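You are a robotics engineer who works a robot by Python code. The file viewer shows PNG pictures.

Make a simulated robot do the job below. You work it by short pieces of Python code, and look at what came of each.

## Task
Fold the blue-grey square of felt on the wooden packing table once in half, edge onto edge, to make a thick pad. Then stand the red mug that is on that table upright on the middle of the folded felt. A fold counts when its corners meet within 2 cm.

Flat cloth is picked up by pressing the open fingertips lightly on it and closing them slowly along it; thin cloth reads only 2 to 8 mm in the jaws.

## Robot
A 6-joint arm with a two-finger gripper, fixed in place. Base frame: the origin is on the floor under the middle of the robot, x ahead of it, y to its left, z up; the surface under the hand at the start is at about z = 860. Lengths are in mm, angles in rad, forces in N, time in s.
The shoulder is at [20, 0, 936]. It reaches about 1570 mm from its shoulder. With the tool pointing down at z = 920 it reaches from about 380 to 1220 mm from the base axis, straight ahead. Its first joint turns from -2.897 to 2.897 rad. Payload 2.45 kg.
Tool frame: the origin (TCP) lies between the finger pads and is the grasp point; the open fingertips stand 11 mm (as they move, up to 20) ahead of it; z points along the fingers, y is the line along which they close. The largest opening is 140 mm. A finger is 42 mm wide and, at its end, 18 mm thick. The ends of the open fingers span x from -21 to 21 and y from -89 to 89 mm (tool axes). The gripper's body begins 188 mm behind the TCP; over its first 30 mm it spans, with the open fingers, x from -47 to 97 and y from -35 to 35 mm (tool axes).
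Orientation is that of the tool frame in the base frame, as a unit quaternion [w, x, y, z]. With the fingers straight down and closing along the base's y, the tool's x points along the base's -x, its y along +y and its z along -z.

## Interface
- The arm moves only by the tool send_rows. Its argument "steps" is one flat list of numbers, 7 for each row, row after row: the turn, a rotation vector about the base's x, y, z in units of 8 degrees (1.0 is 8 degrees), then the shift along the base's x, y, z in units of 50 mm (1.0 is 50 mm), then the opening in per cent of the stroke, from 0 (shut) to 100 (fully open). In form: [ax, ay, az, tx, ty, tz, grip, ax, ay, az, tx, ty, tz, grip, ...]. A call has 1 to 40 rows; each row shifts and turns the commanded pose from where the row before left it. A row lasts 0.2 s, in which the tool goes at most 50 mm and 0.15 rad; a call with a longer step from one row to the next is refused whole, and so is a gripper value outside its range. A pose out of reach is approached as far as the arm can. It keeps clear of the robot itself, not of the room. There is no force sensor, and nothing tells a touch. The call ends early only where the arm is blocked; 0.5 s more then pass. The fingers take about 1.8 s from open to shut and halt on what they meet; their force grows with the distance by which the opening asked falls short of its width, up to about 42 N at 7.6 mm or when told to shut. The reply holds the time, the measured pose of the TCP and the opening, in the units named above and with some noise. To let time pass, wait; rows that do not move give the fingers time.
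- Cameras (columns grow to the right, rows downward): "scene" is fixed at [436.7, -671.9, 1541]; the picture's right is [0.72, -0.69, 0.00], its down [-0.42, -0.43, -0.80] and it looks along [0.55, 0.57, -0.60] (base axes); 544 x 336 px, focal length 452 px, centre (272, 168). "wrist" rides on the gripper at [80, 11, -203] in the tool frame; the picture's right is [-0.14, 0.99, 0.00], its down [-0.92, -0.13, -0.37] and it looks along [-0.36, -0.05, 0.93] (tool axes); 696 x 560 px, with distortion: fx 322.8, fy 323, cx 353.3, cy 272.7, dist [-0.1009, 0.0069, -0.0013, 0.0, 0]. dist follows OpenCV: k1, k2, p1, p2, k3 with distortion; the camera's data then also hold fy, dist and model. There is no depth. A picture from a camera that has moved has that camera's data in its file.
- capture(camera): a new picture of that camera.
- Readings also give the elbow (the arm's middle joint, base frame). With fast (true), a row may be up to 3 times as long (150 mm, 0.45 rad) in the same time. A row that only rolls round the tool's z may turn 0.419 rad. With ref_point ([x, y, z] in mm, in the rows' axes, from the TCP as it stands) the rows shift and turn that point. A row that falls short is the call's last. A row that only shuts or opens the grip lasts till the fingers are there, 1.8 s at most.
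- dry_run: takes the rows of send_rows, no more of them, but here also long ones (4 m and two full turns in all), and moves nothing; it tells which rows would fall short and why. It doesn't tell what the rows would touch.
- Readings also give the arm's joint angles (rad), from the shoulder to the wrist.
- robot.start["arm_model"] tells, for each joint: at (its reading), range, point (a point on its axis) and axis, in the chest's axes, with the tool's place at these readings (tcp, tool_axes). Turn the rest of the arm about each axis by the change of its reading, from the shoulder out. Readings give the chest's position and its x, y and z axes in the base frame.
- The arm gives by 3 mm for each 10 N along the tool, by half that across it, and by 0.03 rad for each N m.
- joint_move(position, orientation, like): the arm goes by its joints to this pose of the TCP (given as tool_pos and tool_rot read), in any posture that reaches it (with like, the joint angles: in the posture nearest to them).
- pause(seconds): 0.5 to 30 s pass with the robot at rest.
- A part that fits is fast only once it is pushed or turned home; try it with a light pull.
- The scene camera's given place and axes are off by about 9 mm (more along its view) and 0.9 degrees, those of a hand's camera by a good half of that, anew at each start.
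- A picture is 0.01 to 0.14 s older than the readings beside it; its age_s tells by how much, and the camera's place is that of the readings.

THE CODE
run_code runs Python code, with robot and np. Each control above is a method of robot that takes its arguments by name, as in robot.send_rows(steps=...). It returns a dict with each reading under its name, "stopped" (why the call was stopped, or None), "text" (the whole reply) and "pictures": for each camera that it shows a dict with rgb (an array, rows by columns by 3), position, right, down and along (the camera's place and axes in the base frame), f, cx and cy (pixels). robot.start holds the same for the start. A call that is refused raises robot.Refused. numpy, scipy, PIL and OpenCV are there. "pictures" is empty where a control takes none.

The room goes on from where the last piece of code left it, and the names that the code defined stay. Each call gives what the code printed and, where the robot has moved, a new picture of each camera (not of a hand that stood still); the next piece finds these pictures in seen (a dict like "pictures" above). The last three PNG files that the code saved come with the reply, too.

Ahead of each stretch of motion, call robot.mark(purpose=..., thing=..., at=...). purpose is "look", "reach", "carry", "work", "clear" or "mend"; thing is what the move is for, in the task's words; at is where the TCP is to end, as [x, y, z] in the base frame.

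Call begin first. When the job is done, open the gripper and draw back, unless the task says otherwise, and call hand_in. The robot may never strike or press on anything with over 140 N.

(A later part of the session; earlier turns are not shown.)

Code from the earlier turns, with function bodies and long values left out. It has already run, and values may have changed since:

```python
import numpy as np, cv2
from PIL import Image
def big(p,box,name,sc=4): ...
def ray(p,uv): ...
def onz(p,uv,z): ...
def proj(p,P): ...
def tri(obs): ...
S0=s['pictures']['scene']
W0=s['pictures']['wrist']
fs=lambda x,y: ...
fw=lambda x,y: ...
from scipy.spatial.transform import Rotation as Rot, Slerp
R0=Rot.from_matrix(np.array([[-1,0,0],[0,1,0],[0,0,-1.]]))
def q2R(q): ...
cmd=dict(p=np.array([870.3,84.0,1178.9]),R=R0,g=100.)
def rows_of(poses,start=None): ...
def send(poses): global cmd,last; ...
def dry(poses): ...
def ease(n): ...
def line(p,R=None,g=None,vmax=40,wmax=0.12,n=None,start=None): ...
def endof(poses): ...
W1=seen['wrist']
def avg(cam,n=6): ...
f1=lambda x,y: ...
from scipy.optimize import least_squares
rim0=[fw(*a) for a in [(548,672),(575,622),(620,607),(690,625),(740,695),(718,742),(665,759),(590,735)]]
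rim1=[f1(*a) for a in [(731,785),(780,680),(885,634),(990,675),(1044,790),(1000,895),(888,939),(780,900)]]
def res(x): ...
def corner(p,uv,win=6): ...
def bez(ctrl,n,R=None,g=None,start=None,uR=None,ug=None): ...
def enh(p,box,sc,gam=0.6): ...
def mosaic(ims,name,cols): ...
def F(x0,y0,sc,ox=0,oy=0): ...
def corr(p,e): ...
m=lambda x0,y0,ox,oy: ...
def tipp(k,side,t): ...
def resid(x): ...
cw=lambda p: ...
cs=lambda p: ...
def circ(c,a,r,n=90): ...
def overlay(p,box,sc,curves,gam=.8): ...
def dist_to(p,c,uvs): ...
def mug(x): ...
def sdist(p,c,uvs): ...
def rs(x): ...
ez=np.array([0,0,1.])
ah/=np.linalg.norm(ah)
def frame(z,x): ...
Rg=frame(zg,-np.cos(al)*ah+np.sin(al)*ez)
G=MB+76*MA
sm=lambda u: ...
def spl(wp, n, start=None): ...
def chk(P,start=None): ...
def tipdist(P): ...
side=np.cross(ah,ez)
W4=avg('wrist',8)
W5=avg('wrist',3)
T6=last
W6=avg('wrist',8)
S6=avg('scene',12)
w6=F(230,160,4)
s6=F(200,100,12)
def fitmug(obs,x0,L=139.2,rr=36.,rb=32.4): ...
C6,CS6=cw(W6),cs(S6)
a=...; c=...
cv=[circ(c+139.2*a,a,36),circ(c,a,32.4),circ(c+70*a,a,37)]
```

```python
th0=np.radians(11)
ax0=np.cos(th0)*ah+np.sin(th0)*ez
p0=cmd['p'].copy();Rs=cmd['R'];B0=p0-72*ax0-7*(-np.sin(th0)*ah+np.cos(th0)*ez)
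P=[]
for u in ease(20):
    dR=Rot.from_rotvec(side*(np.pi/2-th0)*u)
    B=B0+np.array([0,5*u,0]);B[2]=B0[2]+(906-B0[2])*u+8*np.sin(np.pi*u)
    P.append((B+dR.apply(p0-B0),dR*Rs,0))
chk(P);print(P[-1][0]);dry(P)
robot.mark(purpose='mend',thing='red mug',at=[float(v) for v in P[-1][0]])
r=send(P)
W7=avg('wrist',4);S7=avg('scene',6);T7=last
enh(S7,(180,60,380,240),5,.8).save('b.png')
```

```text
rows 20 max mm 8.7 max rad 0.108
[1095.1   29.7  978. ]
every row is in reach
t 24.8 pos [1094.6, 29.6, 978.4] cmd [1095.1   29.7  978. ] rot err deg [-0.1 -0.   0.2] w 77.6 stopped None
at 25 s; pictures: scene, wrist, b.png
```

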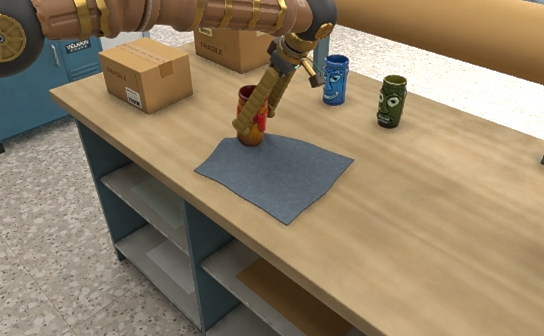

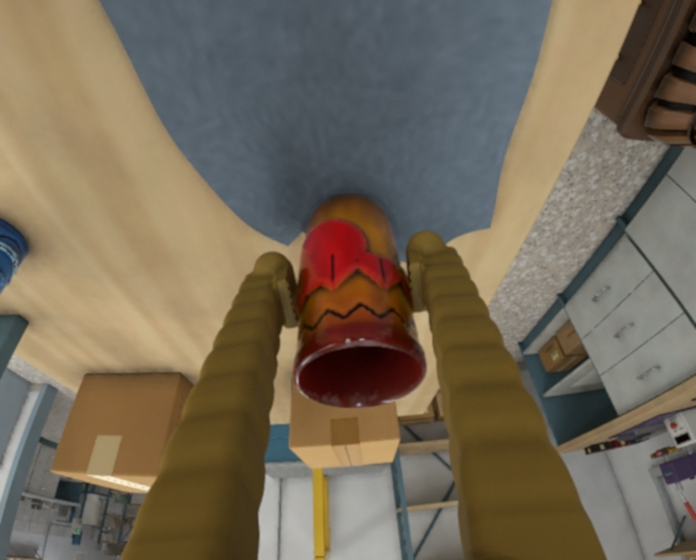

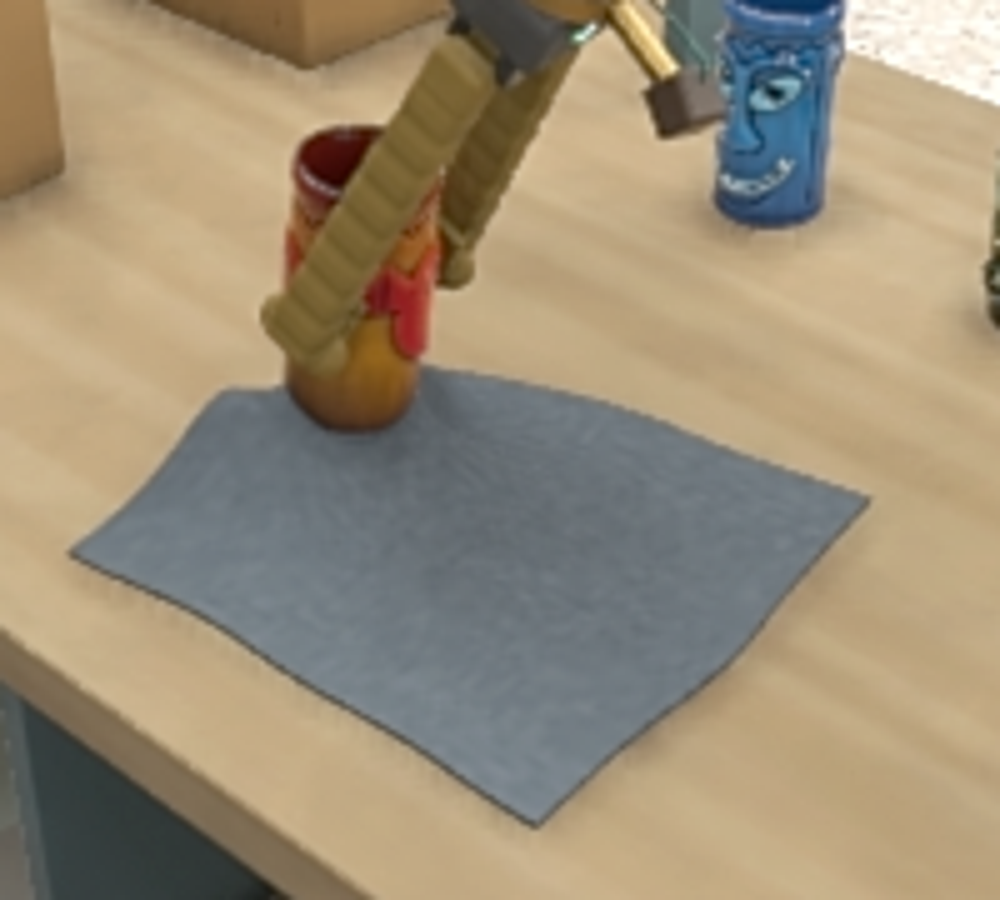

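```python
W7=avg('wrist',8);S7=avg('scene',12)
enh(W7,(230,160,470,420),4,.6).save('a.png')
enh(S7,(210,75,300,165),12,.8).save('b.png')
```

```text
at 25 s; pictures: a.png, b.png
```

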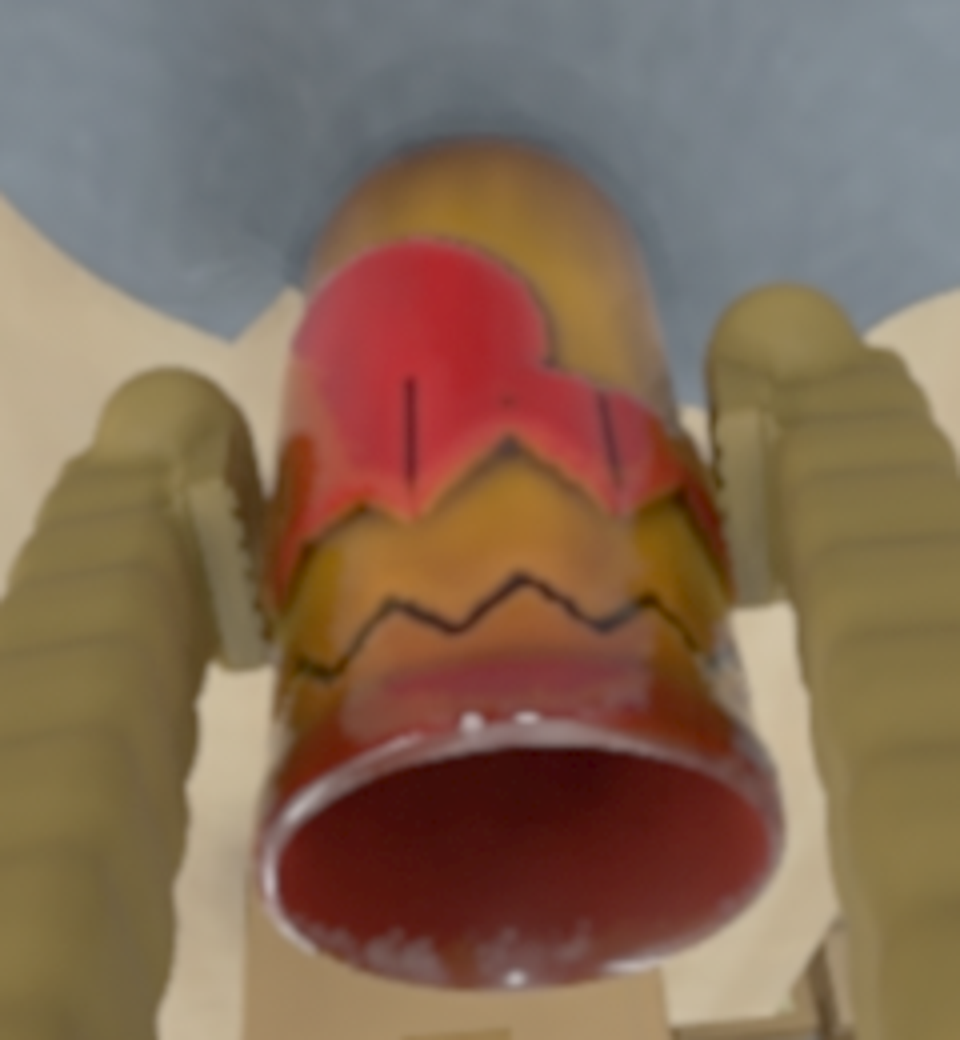

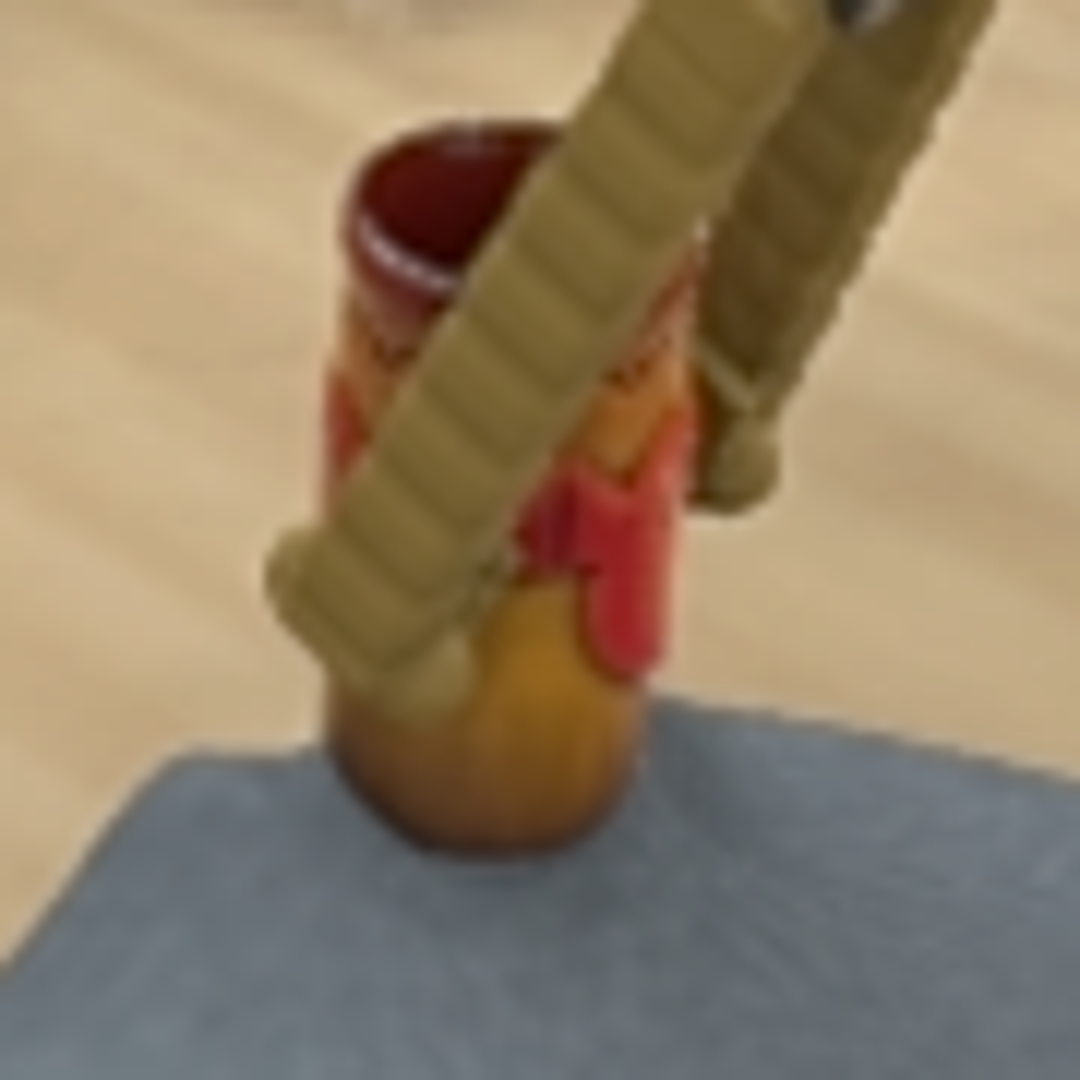

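```python
s7=F(210,75,12)
C7,CS7=cw(W7),cs(S7)
c,a=fitmug([(C7,'in',[w6(*v) for v in [(277,880),(330,805),(430,762),(540,746),(680,765),(765,830)]],1),
 (C7,'rim',[w6(*v) for v in [(258,870),(310,945),(420,985),(520,990),(650,967),(740,915),(785,830)]],1),
 (C7,'base',[w6(*v) for v in [(345,195),(410,150),(480,136),(560,160),(610,205)]],1),
 (CS7,'base',[s7(*v) for v in [(360,795),(420,845),(490,860),(570,840),(620,790)]],2),
 (CS7,'rim',[s7(*v) for v in [(340,215),(375,155),(440,122),(520,120)]],2)],np.r_[1092,36,906,0,-.1,1])
cv=[circ(c+139.2*a,a,36),circ(c,a,32.4),circ(c+70*a,a,37)]
mosaic([overlay(C7,(230,160,470,420),3,cv),overlay(CS7,(210,75,300,165),8,cv)],'a.png',2)
print('tcp along axis',(np.array(T7['tool_pos'])-c)@a, 'off',np.array(T7['tool_pos'])-c-((np.array(T7['tool_pos'])-c)@a)*a)
MB7,MA7=c,a
sc7=F(180,60,5)
for n,v in dict(NL=(68,552),NR=(536,826),FR=(872,497)).items(): print(n,onz(CS7,sc7(*v),863))
print('FL',onz(C7,w6(232,345),863), 'NL',onz(C7,(491,228),863))
```

```text
base [1093.8   49.9  907.6] axis [0.004, -0.118, 0.993] elev 83.2 rin 32.4 [ 0.   0.7 -0.2 -0.5 -0.5 -0.6  0.6 -1.3 -1.   0.1  0.5  1.  -0.3 -1.2
 -0.5 -0.8 -0.4 -0.8  0.1 -2.6  0.2  1.3  0.8  0.1 -1.4 -3.2 -1.7 -1.9
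  0.5]
tcp along axis 72.67559714513706 off [  0.5 -11.7  -1.4]
NL [940.8  93.9 863. ]
NR [ 960.9 -207.8  863. ]
FR [1259.5 -166.9  863. ]
FL [1156.5  113.1  863. ] NL [934.2  98.6 863. ]
at 25 s; pictures: a.png
```

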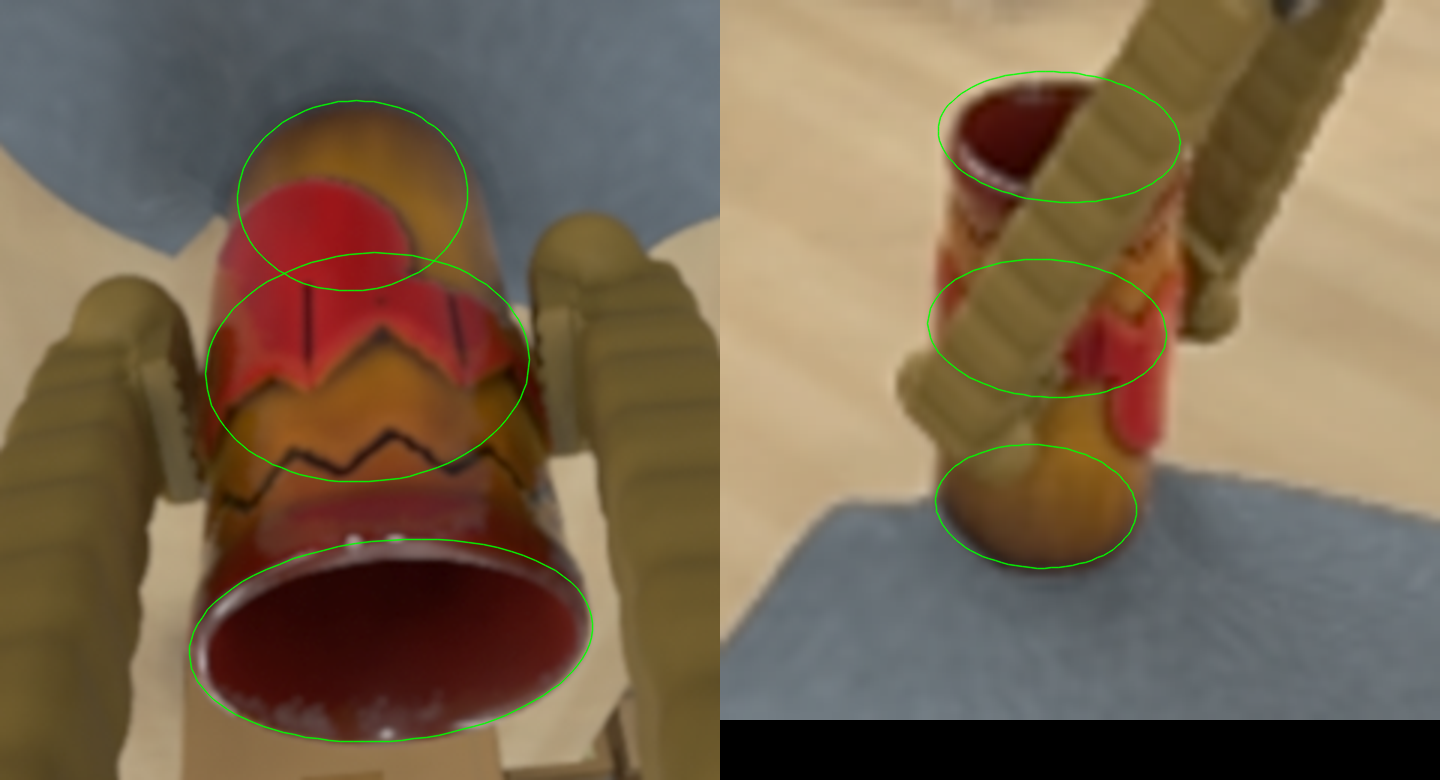

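```python
def topview(p,z=863,xr=(880,1320),yr=(-340,240),sc=1.6,gam=.8,marks=()):
    xs=np.arange(xr[1],xr[0],-1/sc);ys=np.arange(yr[1],yr[0],-1/sc)
    Y,X=np.meshgrid(ys,xs);P=np.stack([X.ravel(),Y.ravel(),np.full(X.size,z)],1)
    uv=proj(p,P).reshape(X.shape+(2,)).astype(np.float32)
    D=P-p['position'];dep=D@p['along'];bad=((dep<1)|(np.hypot(D@p['right'],D@p['down'])/np.maximum(dep,1e-6)>1.9)).reshape(X.shape)
    im=cv2.remap(p['rgb'],uv[...,0],uv[...,1],cv2.INTER_CUBIC);im[bad]=0
    im=((im/255.)**gam*255).astype(np.uint8)
    for x in range(int(np.ceil(xr[0]/50)*50),xr[1],50):
        v=int((xr[1]-x)*sc);cv2.line(im,(0,v),(12,v),(255,255,255),1);cv2.putText(im,str(x),(14,v+4),0,.4,(255,255,255),1)
        for y in range(int(np.ceil(yr[0]/50)*50),yr[1],50): cv2.circle(im,(int((yr[1]-y)*sc),v),1,(255,255,255),-1)
    for y in range(int(np.ceil(yr[0]/50)*50),yr[1],50):
        u=int((yr[1]-y)*sc);cv2.putText(im,str(y),(u-12,12),0,.4,(255,255,255),1)
    for mk in marks: cv2.circle(im,(int((yr[1]-mk[1])*sc),int((xr[1]-mk[0])*sc)),5,(0,255,0),1)
    return Image.fromarray(im)
mosaic([topview(cw(W4),sc=1.2),topview(C6,sc=1.2),topview(C7,sc=1.2),topview(CS7,sc=1.2)],'a.png',2)
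```

```text
at 25 s; pictures: a.png
```

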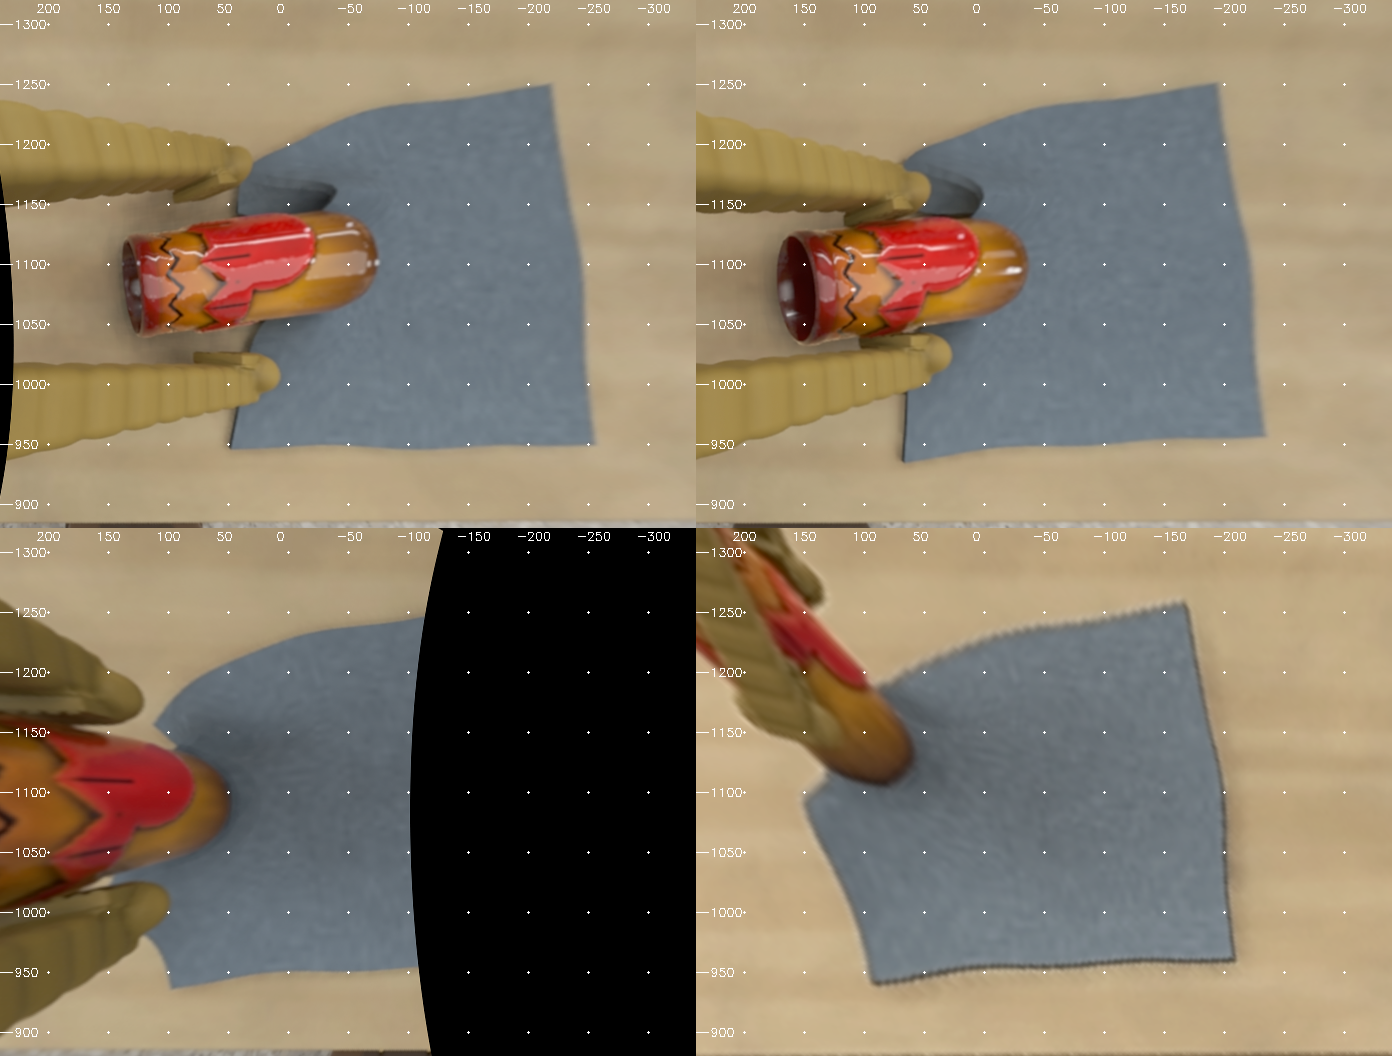

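```python
dR=Rot.from_rotvec(np.cross(MA7,ez)/np.linalg.norm(np.cross(MA7,ez))*np.radians(6.3))
off=dR.apply(cmd['p']-MB7); Rlev=dR*cmd['R']; print(off)
tgt=np.array([1090,55,958])+off
robot.mark(purpose='mend',thing='red mug',at=[float(v) for v in tgt])
r=send(line(tgt,Rlev,n=6))
W8=avg('wrist',4);S8=avg('scene',6);T8=last
enh(S8,(180,50,380,240),5,.8).save('b.png')
```

```text
[  1.  -12.4  72.2]
t 26.4 pos [1091.7, 42.5, 1031.2] cmd [1091.    42.6 1030.2] rot err deg [-0.1  0.2  0.1] w 77.6 stopped None
at 27 s; pictures: scene, wrist, b.png
```

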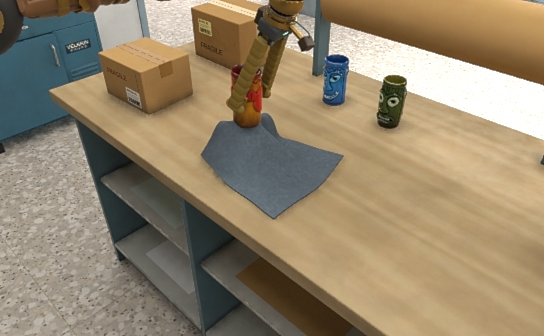

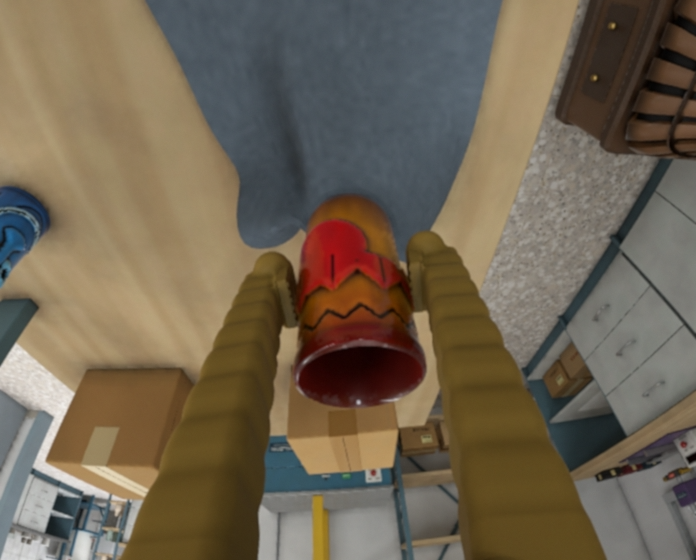

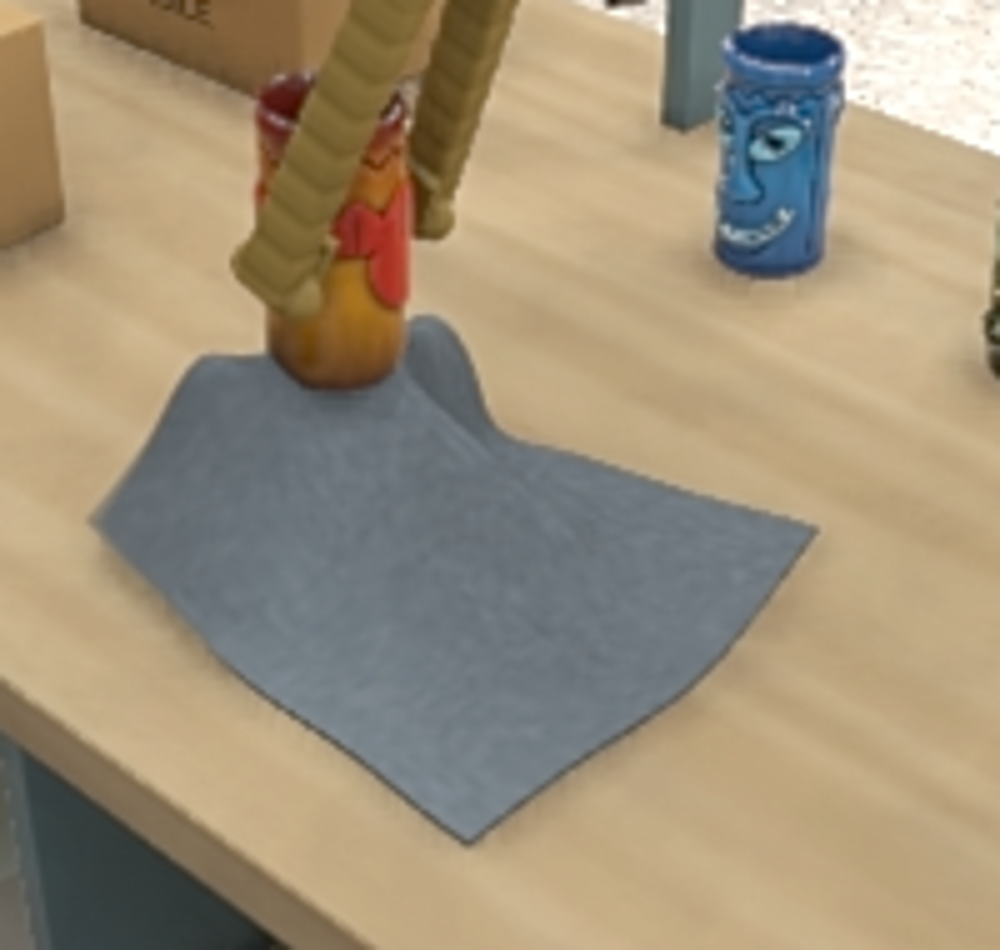

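```python
tgt=np.array([1080,110,863])+off
robot.mark(purpose='mend',thing='red mug',at=[float(v) for v in tgt])
r=send(bez([np.array([1086,104,935])+off,tgt],10))
W9=avg('wrist',4);S9=avg('scene',8);T9=last
enh(S9,(165,50,365,240),5,.8).save('b.png')
mosaic([topview(cw(W9),sc=1.2,yr=(-240,340)),topview(cs(S9),sc=1.2,yr=(-240,340))],'a.png',2)
```

```text
t 29.4 pos [1083.1, 97.1, 943.7] cmd [1081.    97.6  935.2] rot err deg [ 0.1 -1.   0.3] w 77.1 stopped None
at 29 s; pictures: scene, wrist, b.png, a.png
```

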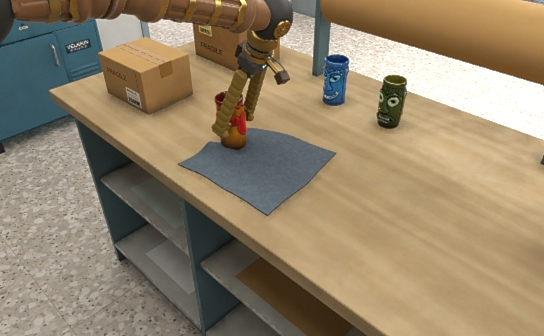

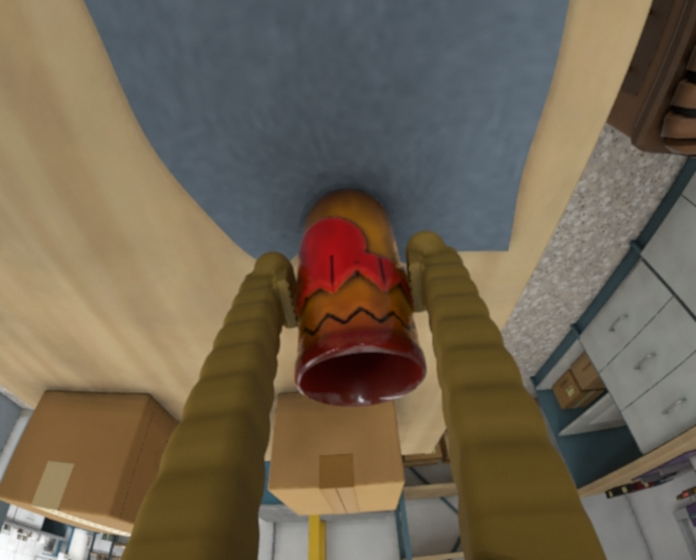

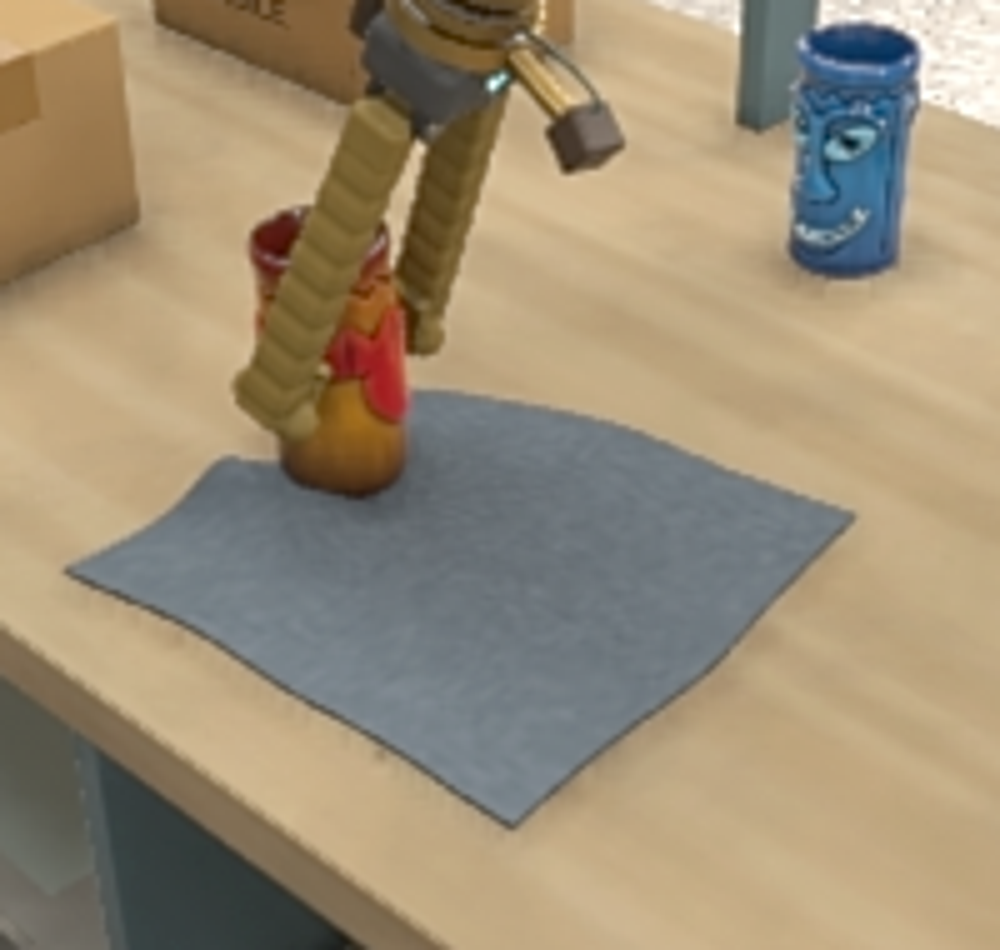

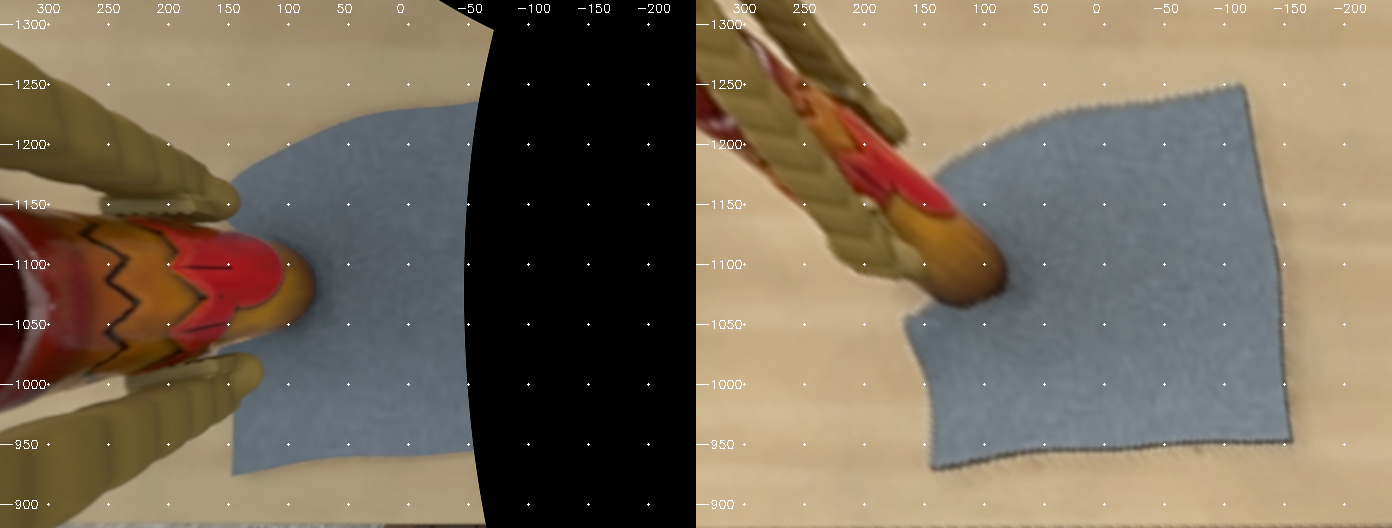

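```python
robot.mark(purpose='mend',thing='red mug',at=[1082,97.5,942.5])
r=send(line([1082,97.5,942.5],n=2))
W9=avg('wrist',8);S9=avg('scene',12);T9=last
enh(W9,(230,160,470,420),4,.6).save('a.png')
enh(S9,(190,80,280,170),12,.8).save('b.png')
```

```text
t 30.3 pos [1083.4, 97.3, 945.1] cmd [1082.    97.5  942.5] rot err deg [-0.1 -0.7  0.1] w 77.1 stopped None
at 30 s; pictures: scene, wrist, a.png, b.png
```

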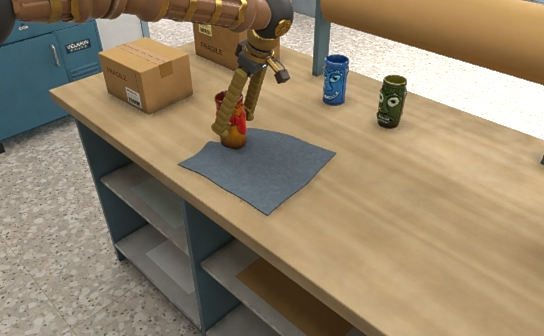

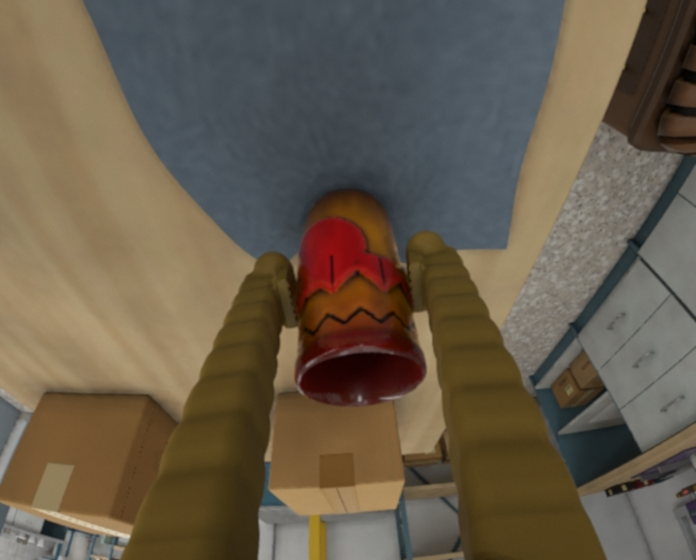

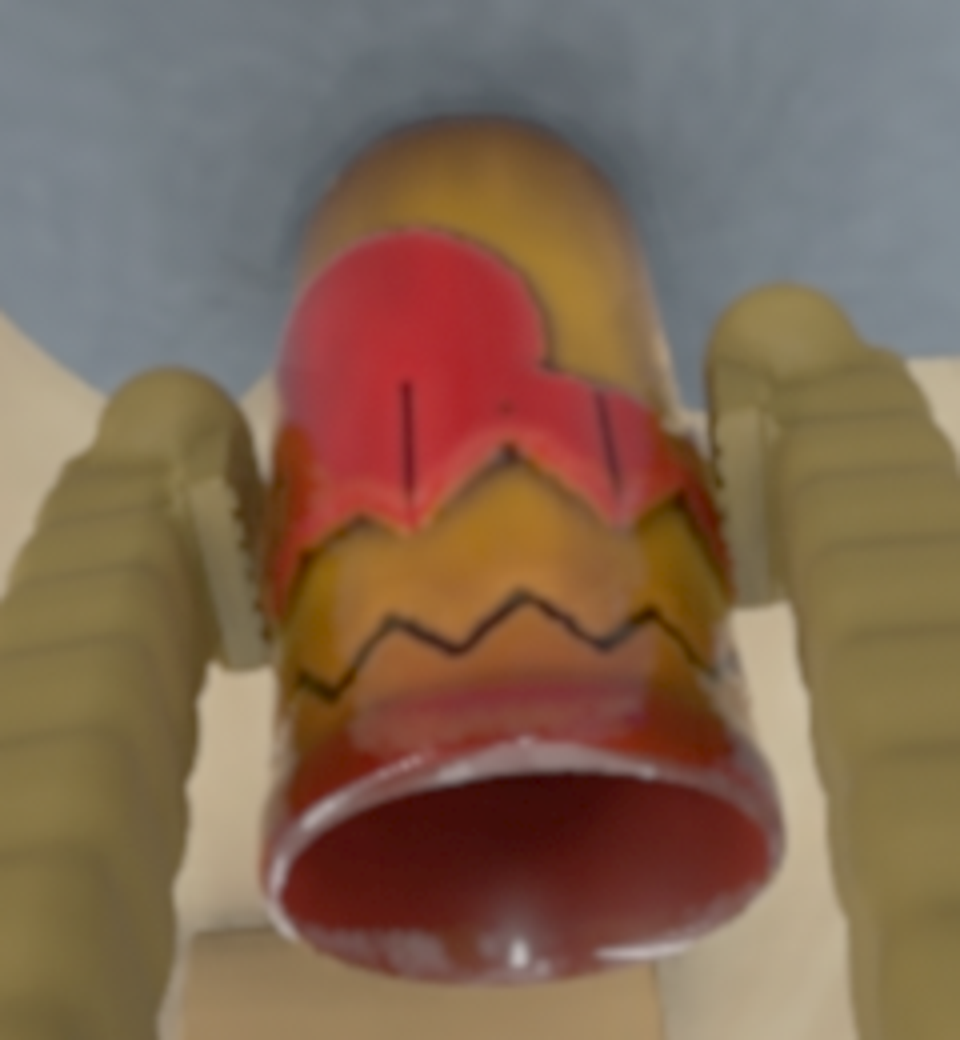

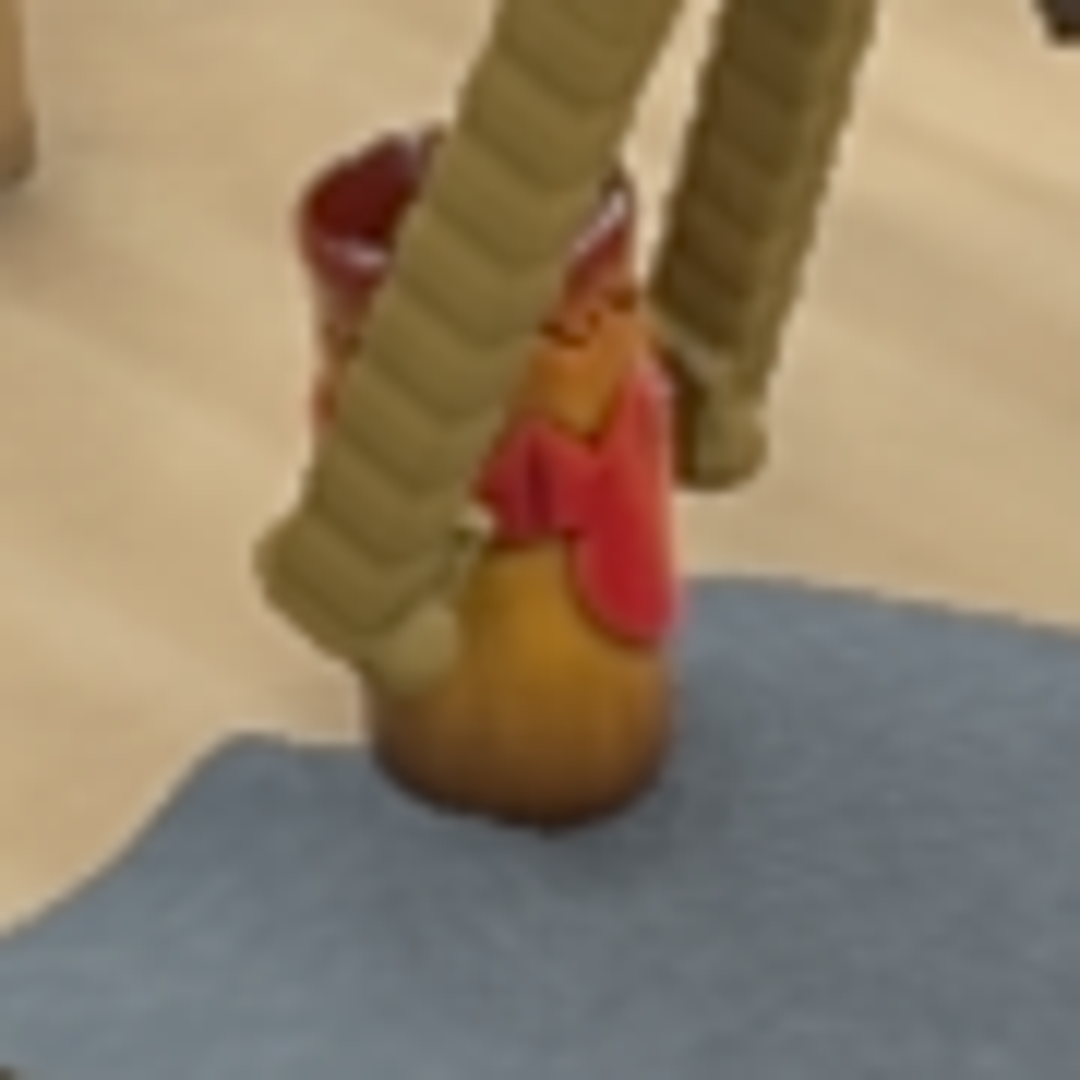

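```python
s9=F(190,80,12)
C9,CS9=cw(W9),cs(S9)
c,a=fitmug([(C9,'in',[w6(*v) for v in [(284,890),(340,828),(440,788),(550,772),(680,785),(765,838)]],1),
 (C9,'rim',[w6(*v) for v in [(263,875),(310,945),(420,981),(520,984),(650,962),(740,912),(785,840)]],1),
 (C9,'base',[w6(*v) for v in [(345,172),(410,128),(480,113),(560,137),(610,185)]],1),
 (CS9,'base',[s9(*v) for v in [(395,780),(460,815),(550,833),(620,810),(660,770)]],2),
 (CS9,'rim',[s9(*v) for v in [(298,220),(330,165),(390,133),(620,170),(636,210)]],2)],np.r_[1082,106,870,0,0,1])
print('tcp along axis',(np.array(T9['tool_pos'])-c)@a, 'off',np.array(T9['tool_pos'])-c-((np.array(T9['tool_pos'])-c)@a)*a)
# the same fit on the mug as it stood at the start
c0,a0=fitmug([(cw(W0),'rim',rim0,1),(cw(W1),'rim',rim1,1),(cs(S0),'base',[fs(*v) for v in [(312,497),(335,517),(365,525),(395,515),(408,497)]],2),(cs(S0),'rim',[fs(*v) for v in [(305,312),(325,287),(365,279),(405,287),(427,315)]],2)],np.r_[1101,-54,864,0,0,1])
```

```text
base [1082.5  103.2  874.2] axis [-0.018, 0.043, 0.999] elev 87.3 rin 32.0 [-0.   0.6 -0.9 -0.8 -0.5 -0.4  1.1 -1.6 -1.6 -0.3  0.   0.6 -1.1 -1.8
 -1.9 -1.4 -0.1 -0.3  0.4 -2.7 -2.5  0.8  1.1  0.7 -2.1 -2.6 -1.4 -0.8
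  3.2  0.2]
tcp along axis 70.5633349006344 off [ 2.2 -8.9  0.4]
base [1113.1  -40.6  866.5] axis [-0.067, -0.096, 0.993] elev 83.3 rin 31.5 [ 0.   0.7 -0.6 -1.  -1.  -0.1 -0.4 -0.8 -0.4  0.1 -0.9  0.6  0.4  0.2
 -0.3 -0.4  0.7 -0.7 -1.   0.5 -0.  -0.7  0.  -0.3 -0.8 -0.2 -0.5  0. ]
at 30 s; pictures: none, as the robot has not moved
```

```python
robot.mark(purpose='mend',thing='red mug',at=[1082,97.5,942.5])
r=send([(cmd['p'],cmd['R'],60),(cmd['p'],cmd['R'],72)])
W10=avg('wrist',6);S10=avg('scene',12);T10=last
enh(W10,(230,160,470,420),4,.6).save('a.png')
enh(S10,(190,80,280,170),12,.8).save('b.png')
```

```text
t 31.7 pos [1082.8, 96.6, 943.1] cmd [1082.    97.5  942.5] rot err deg [ 0.  -0.2  0. ] w 100.3 stopped None
at 32 s; pictures: scene, wrist, a.png, b.png
```

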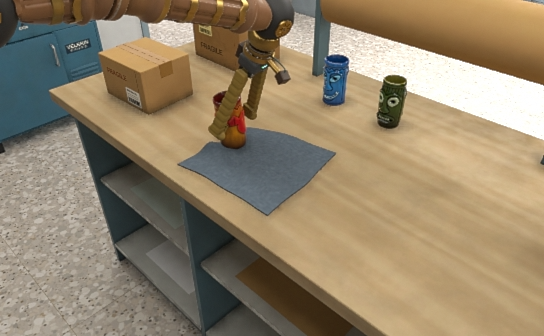

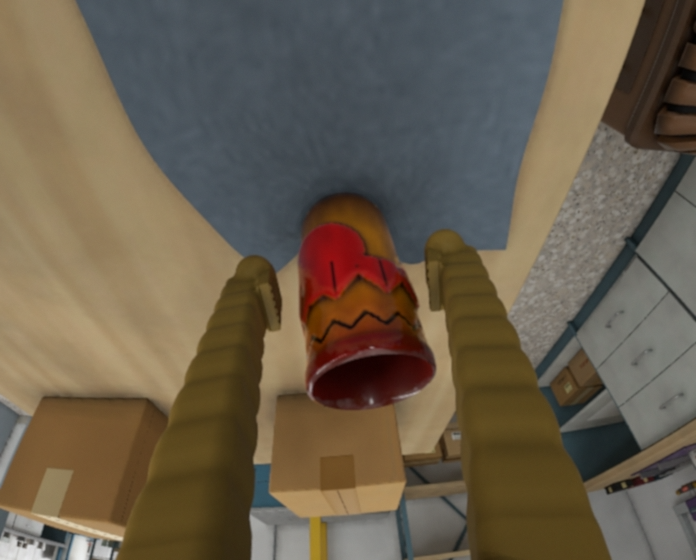

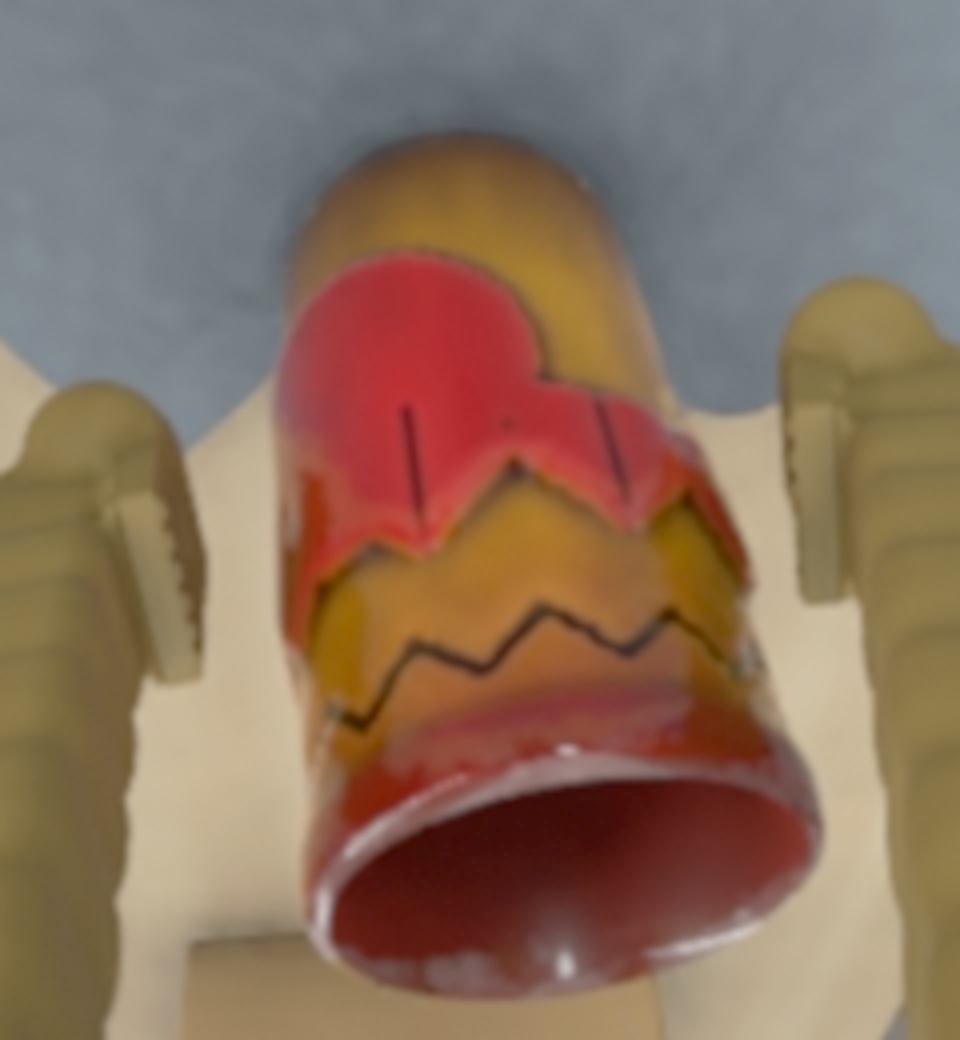

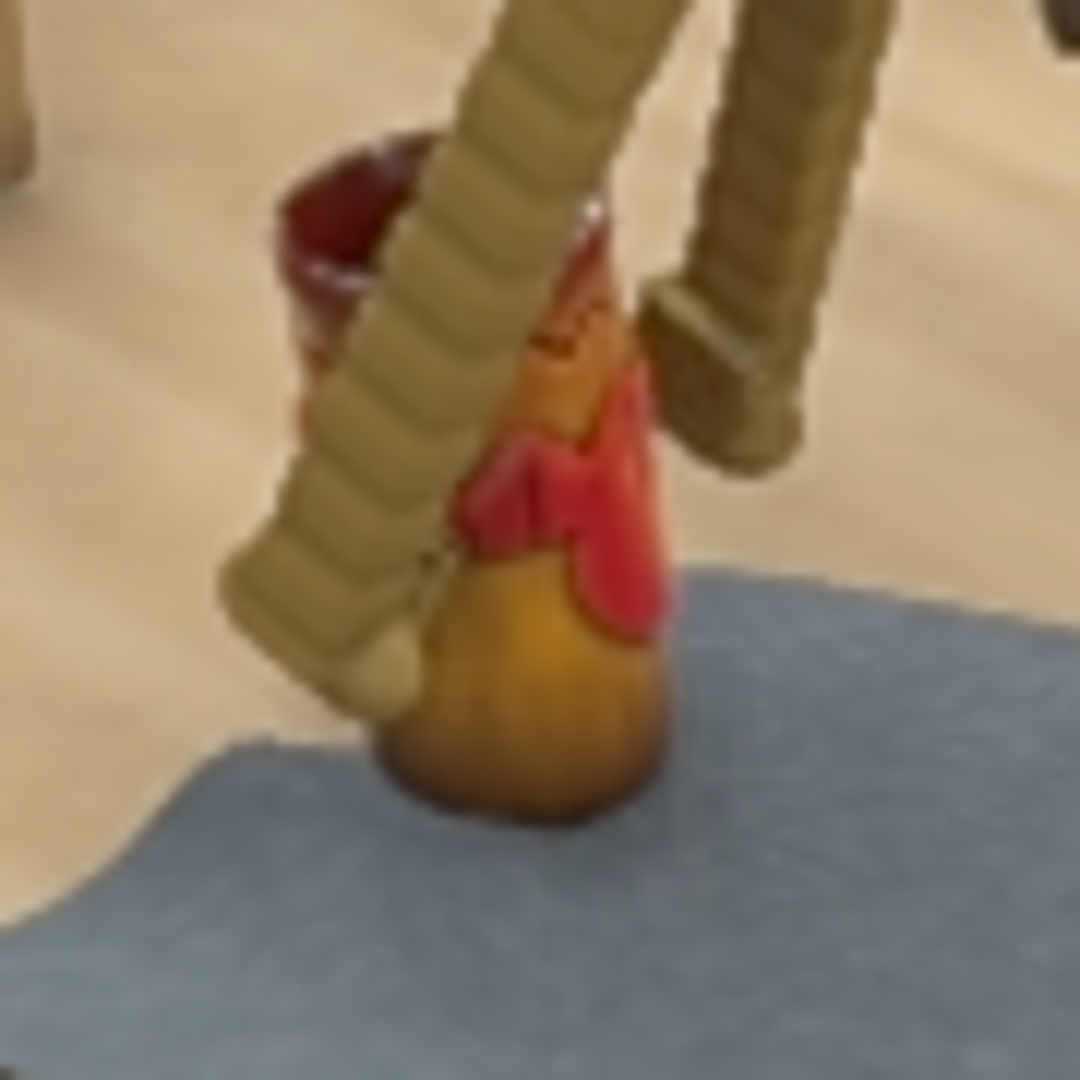

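```python
C10,CS10=cw(W10),cs(S10)
MBs,MAs=fitmug([(C10,'in',[w6(*v) for v in [(333,925),(385,855),(480,803),(600,781),(720,787),(805,835)]],1),
 (C10,'rim',[w6(*v) for v in [(307,915),(350,975),(450,997),(560,993),(690,962),(780,905),(822,830)]],1),
 (C10,'base',[w6(*v) for v in [(335,187),(400,145),(470,130),(545,152),(598,200)]],1),
 (CS10,'base',[s9(*v) for v in [(395,780),(460,815),(550,828),(620,803),(658,765)]],2),
 (CS10,'rim',[s9(*v) for v in [(277,230),(310,175),(380,138),(608,200)]],2)],np.r_[1082,106,870,0,0,1])
def tipc(w,sd):
    y=w/2+10; return np.array([0,sd*y,-180+np.sqrt(191**2-(y-22)**2)])
def fingerpts(p,R,g):
    w=g*1.4;out=[]
    for sd in(-1,1):
        T=tipc(w,sd);Pv=np.array([0,sd*22,-180.])
        for t in np.linspace(0,1,12):
            for x in(-11,11): out.append(T+(Pv-T)*t+[x,sd*(4 if t>0 else 0),0])
    return p+R.apply(np.array(out))
def mugclear(P,B,A,r=38):
    out=[]
    for p,R,g in P:
        T=fingerpts(p,R,g);h=(T-B)@A;rad=np.linalg.norm(T-B-h[:,None]*A,axis=1)
        out.append((np.hypot(np.maximum(rad-r,0),np.maximum(h-141,0))-11).min())
    return np.array(out)
yaw=np.radians(6);ey=np.array([-np.sin(yaw),np.cos(yaw),0]);ex=np.array([np.cos(yaw),np.sin(yaw),0])
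def Rt(beta,ex_=None):  # closing along ey, top of the hand leaning to -y by beta (deg)
    e=ex if ex_ is None else ex_
    return Rot.from_rotvec(e*np.radians(beta))*Rot.from_rotvec([0,0,np.arctan2(e[1],e[0])])*R0
def pinpose(pin,w,dh=8):
    beta=np.degrees(np.arcsin(dh/(w+20)));R=Rt(beta)
    return (pin-R.apply(tipc(w,-1)),R,w/1.4)
pin=np.array([MBs[0],MBs[1],0])-82*ey;pin[2]=861+9+1
pp=pinpose(pin,6);print(pin,pp[0])
P=spl([(0.22,cmd['p']+[8,-75,30],cmd['R'],76),(0.8,pp[0]+[1,-8,42],pp[1],pp[2]),(1,pp[0],pp[1],pp[2])],28)
chk(P);print(mugclear(P,MBs,MAs));dry(P)
```

```text
base [1085.7  105.4  872.6] axis [-0.073, 0.035, 0.997] elev 85.4 rin 32.0 [-0.  -0.1 -1.   0.5 -0.3 -0.6  1.2 -1.4 -0.3 -0.6 -0.4  0.3 -1.2 -1.8
 -1.5 -1.1  0.1 -0.2  1.1 -2.  -2.7 -0.2  0.1 -0.1 -2.3 -1.9 -1.   0.5
  0.2]
[1094.3   23.9  871. ] [1093.3   32.9  885.3]
rows 28 max mm 19.2 max rad 0.146
[ 6.7 14.  21.4 32.5 42.8 48.1 47.  43.4 37.9 30.9 23.1 15.3  8.7  4.1
  2.4  3.5  6.4 10.2 14.  17.1 18.8 18.9 18.2 16.5 14.2 11.9 10.2  9.5]
every row is in reach
at 32 s; pictures: scene, wrist
```

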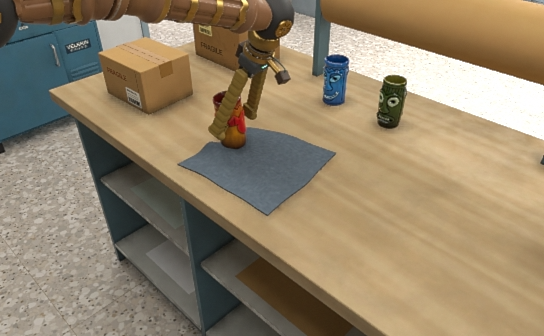

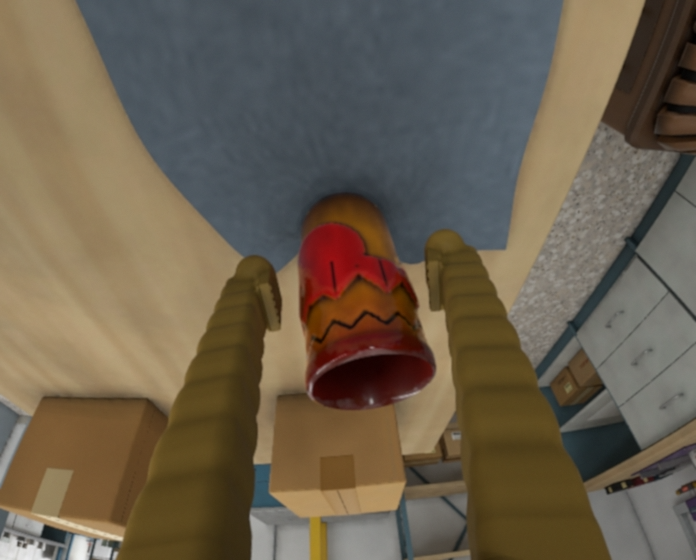

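```python
pin[2]=875;pp=pinpose(pin,6)
P=spl([(0.22,cmd['p']+[10,-98,20],cmd['R'],76),(0.62,pp[0]+[4,-34,55],Slerp([0,1],Rot.concatenate([cmd['R'],pp[1]]))(0.78),8),(0.85,pp[0]+[1,-9,20],pp[1],pp[2]),(1,pp[0],pp[1],pp[2])],30)
chk(P)
Pl=[(P[i][0],P[i][1],P[max(i-3,0)][2]) for i in range(len(P))]
print(mugclear(Pl,MBs,MAs))
assert mugclear(Pl,MBs,MAs).min()>5
robot.mark(purpose='mend',thing='felt',at=[float(v) for v in pp[0]])
r=send(P)
W11=avg('wrist',6);S11=avg('scene',8);T11=last
enh(S11,(190,80,310,200),8,.8).save('b.png')
```

```text
rows 30 max mm 22.5 max rad 0.14
[ 7.2 13.9 22.7 37.  52.2 62.9 65.9 64.6 60.8 55.  47.4 38.9 31.  25.1
 22.4 22.9 26.  30.2 34.3 36.1 35.2 32.  28.  23.9 20.  17.4 14.7 12.2
 10.3  9.6]
t 38.0 pos [1093.6, 32.6, 889.6] cmd [1093.3   32.9  889.3] rot err deg [ 0.2 -0.1 -0.1] w 5.6 stopped None
at 38 s; pictures: scene, wrist, b.png
```

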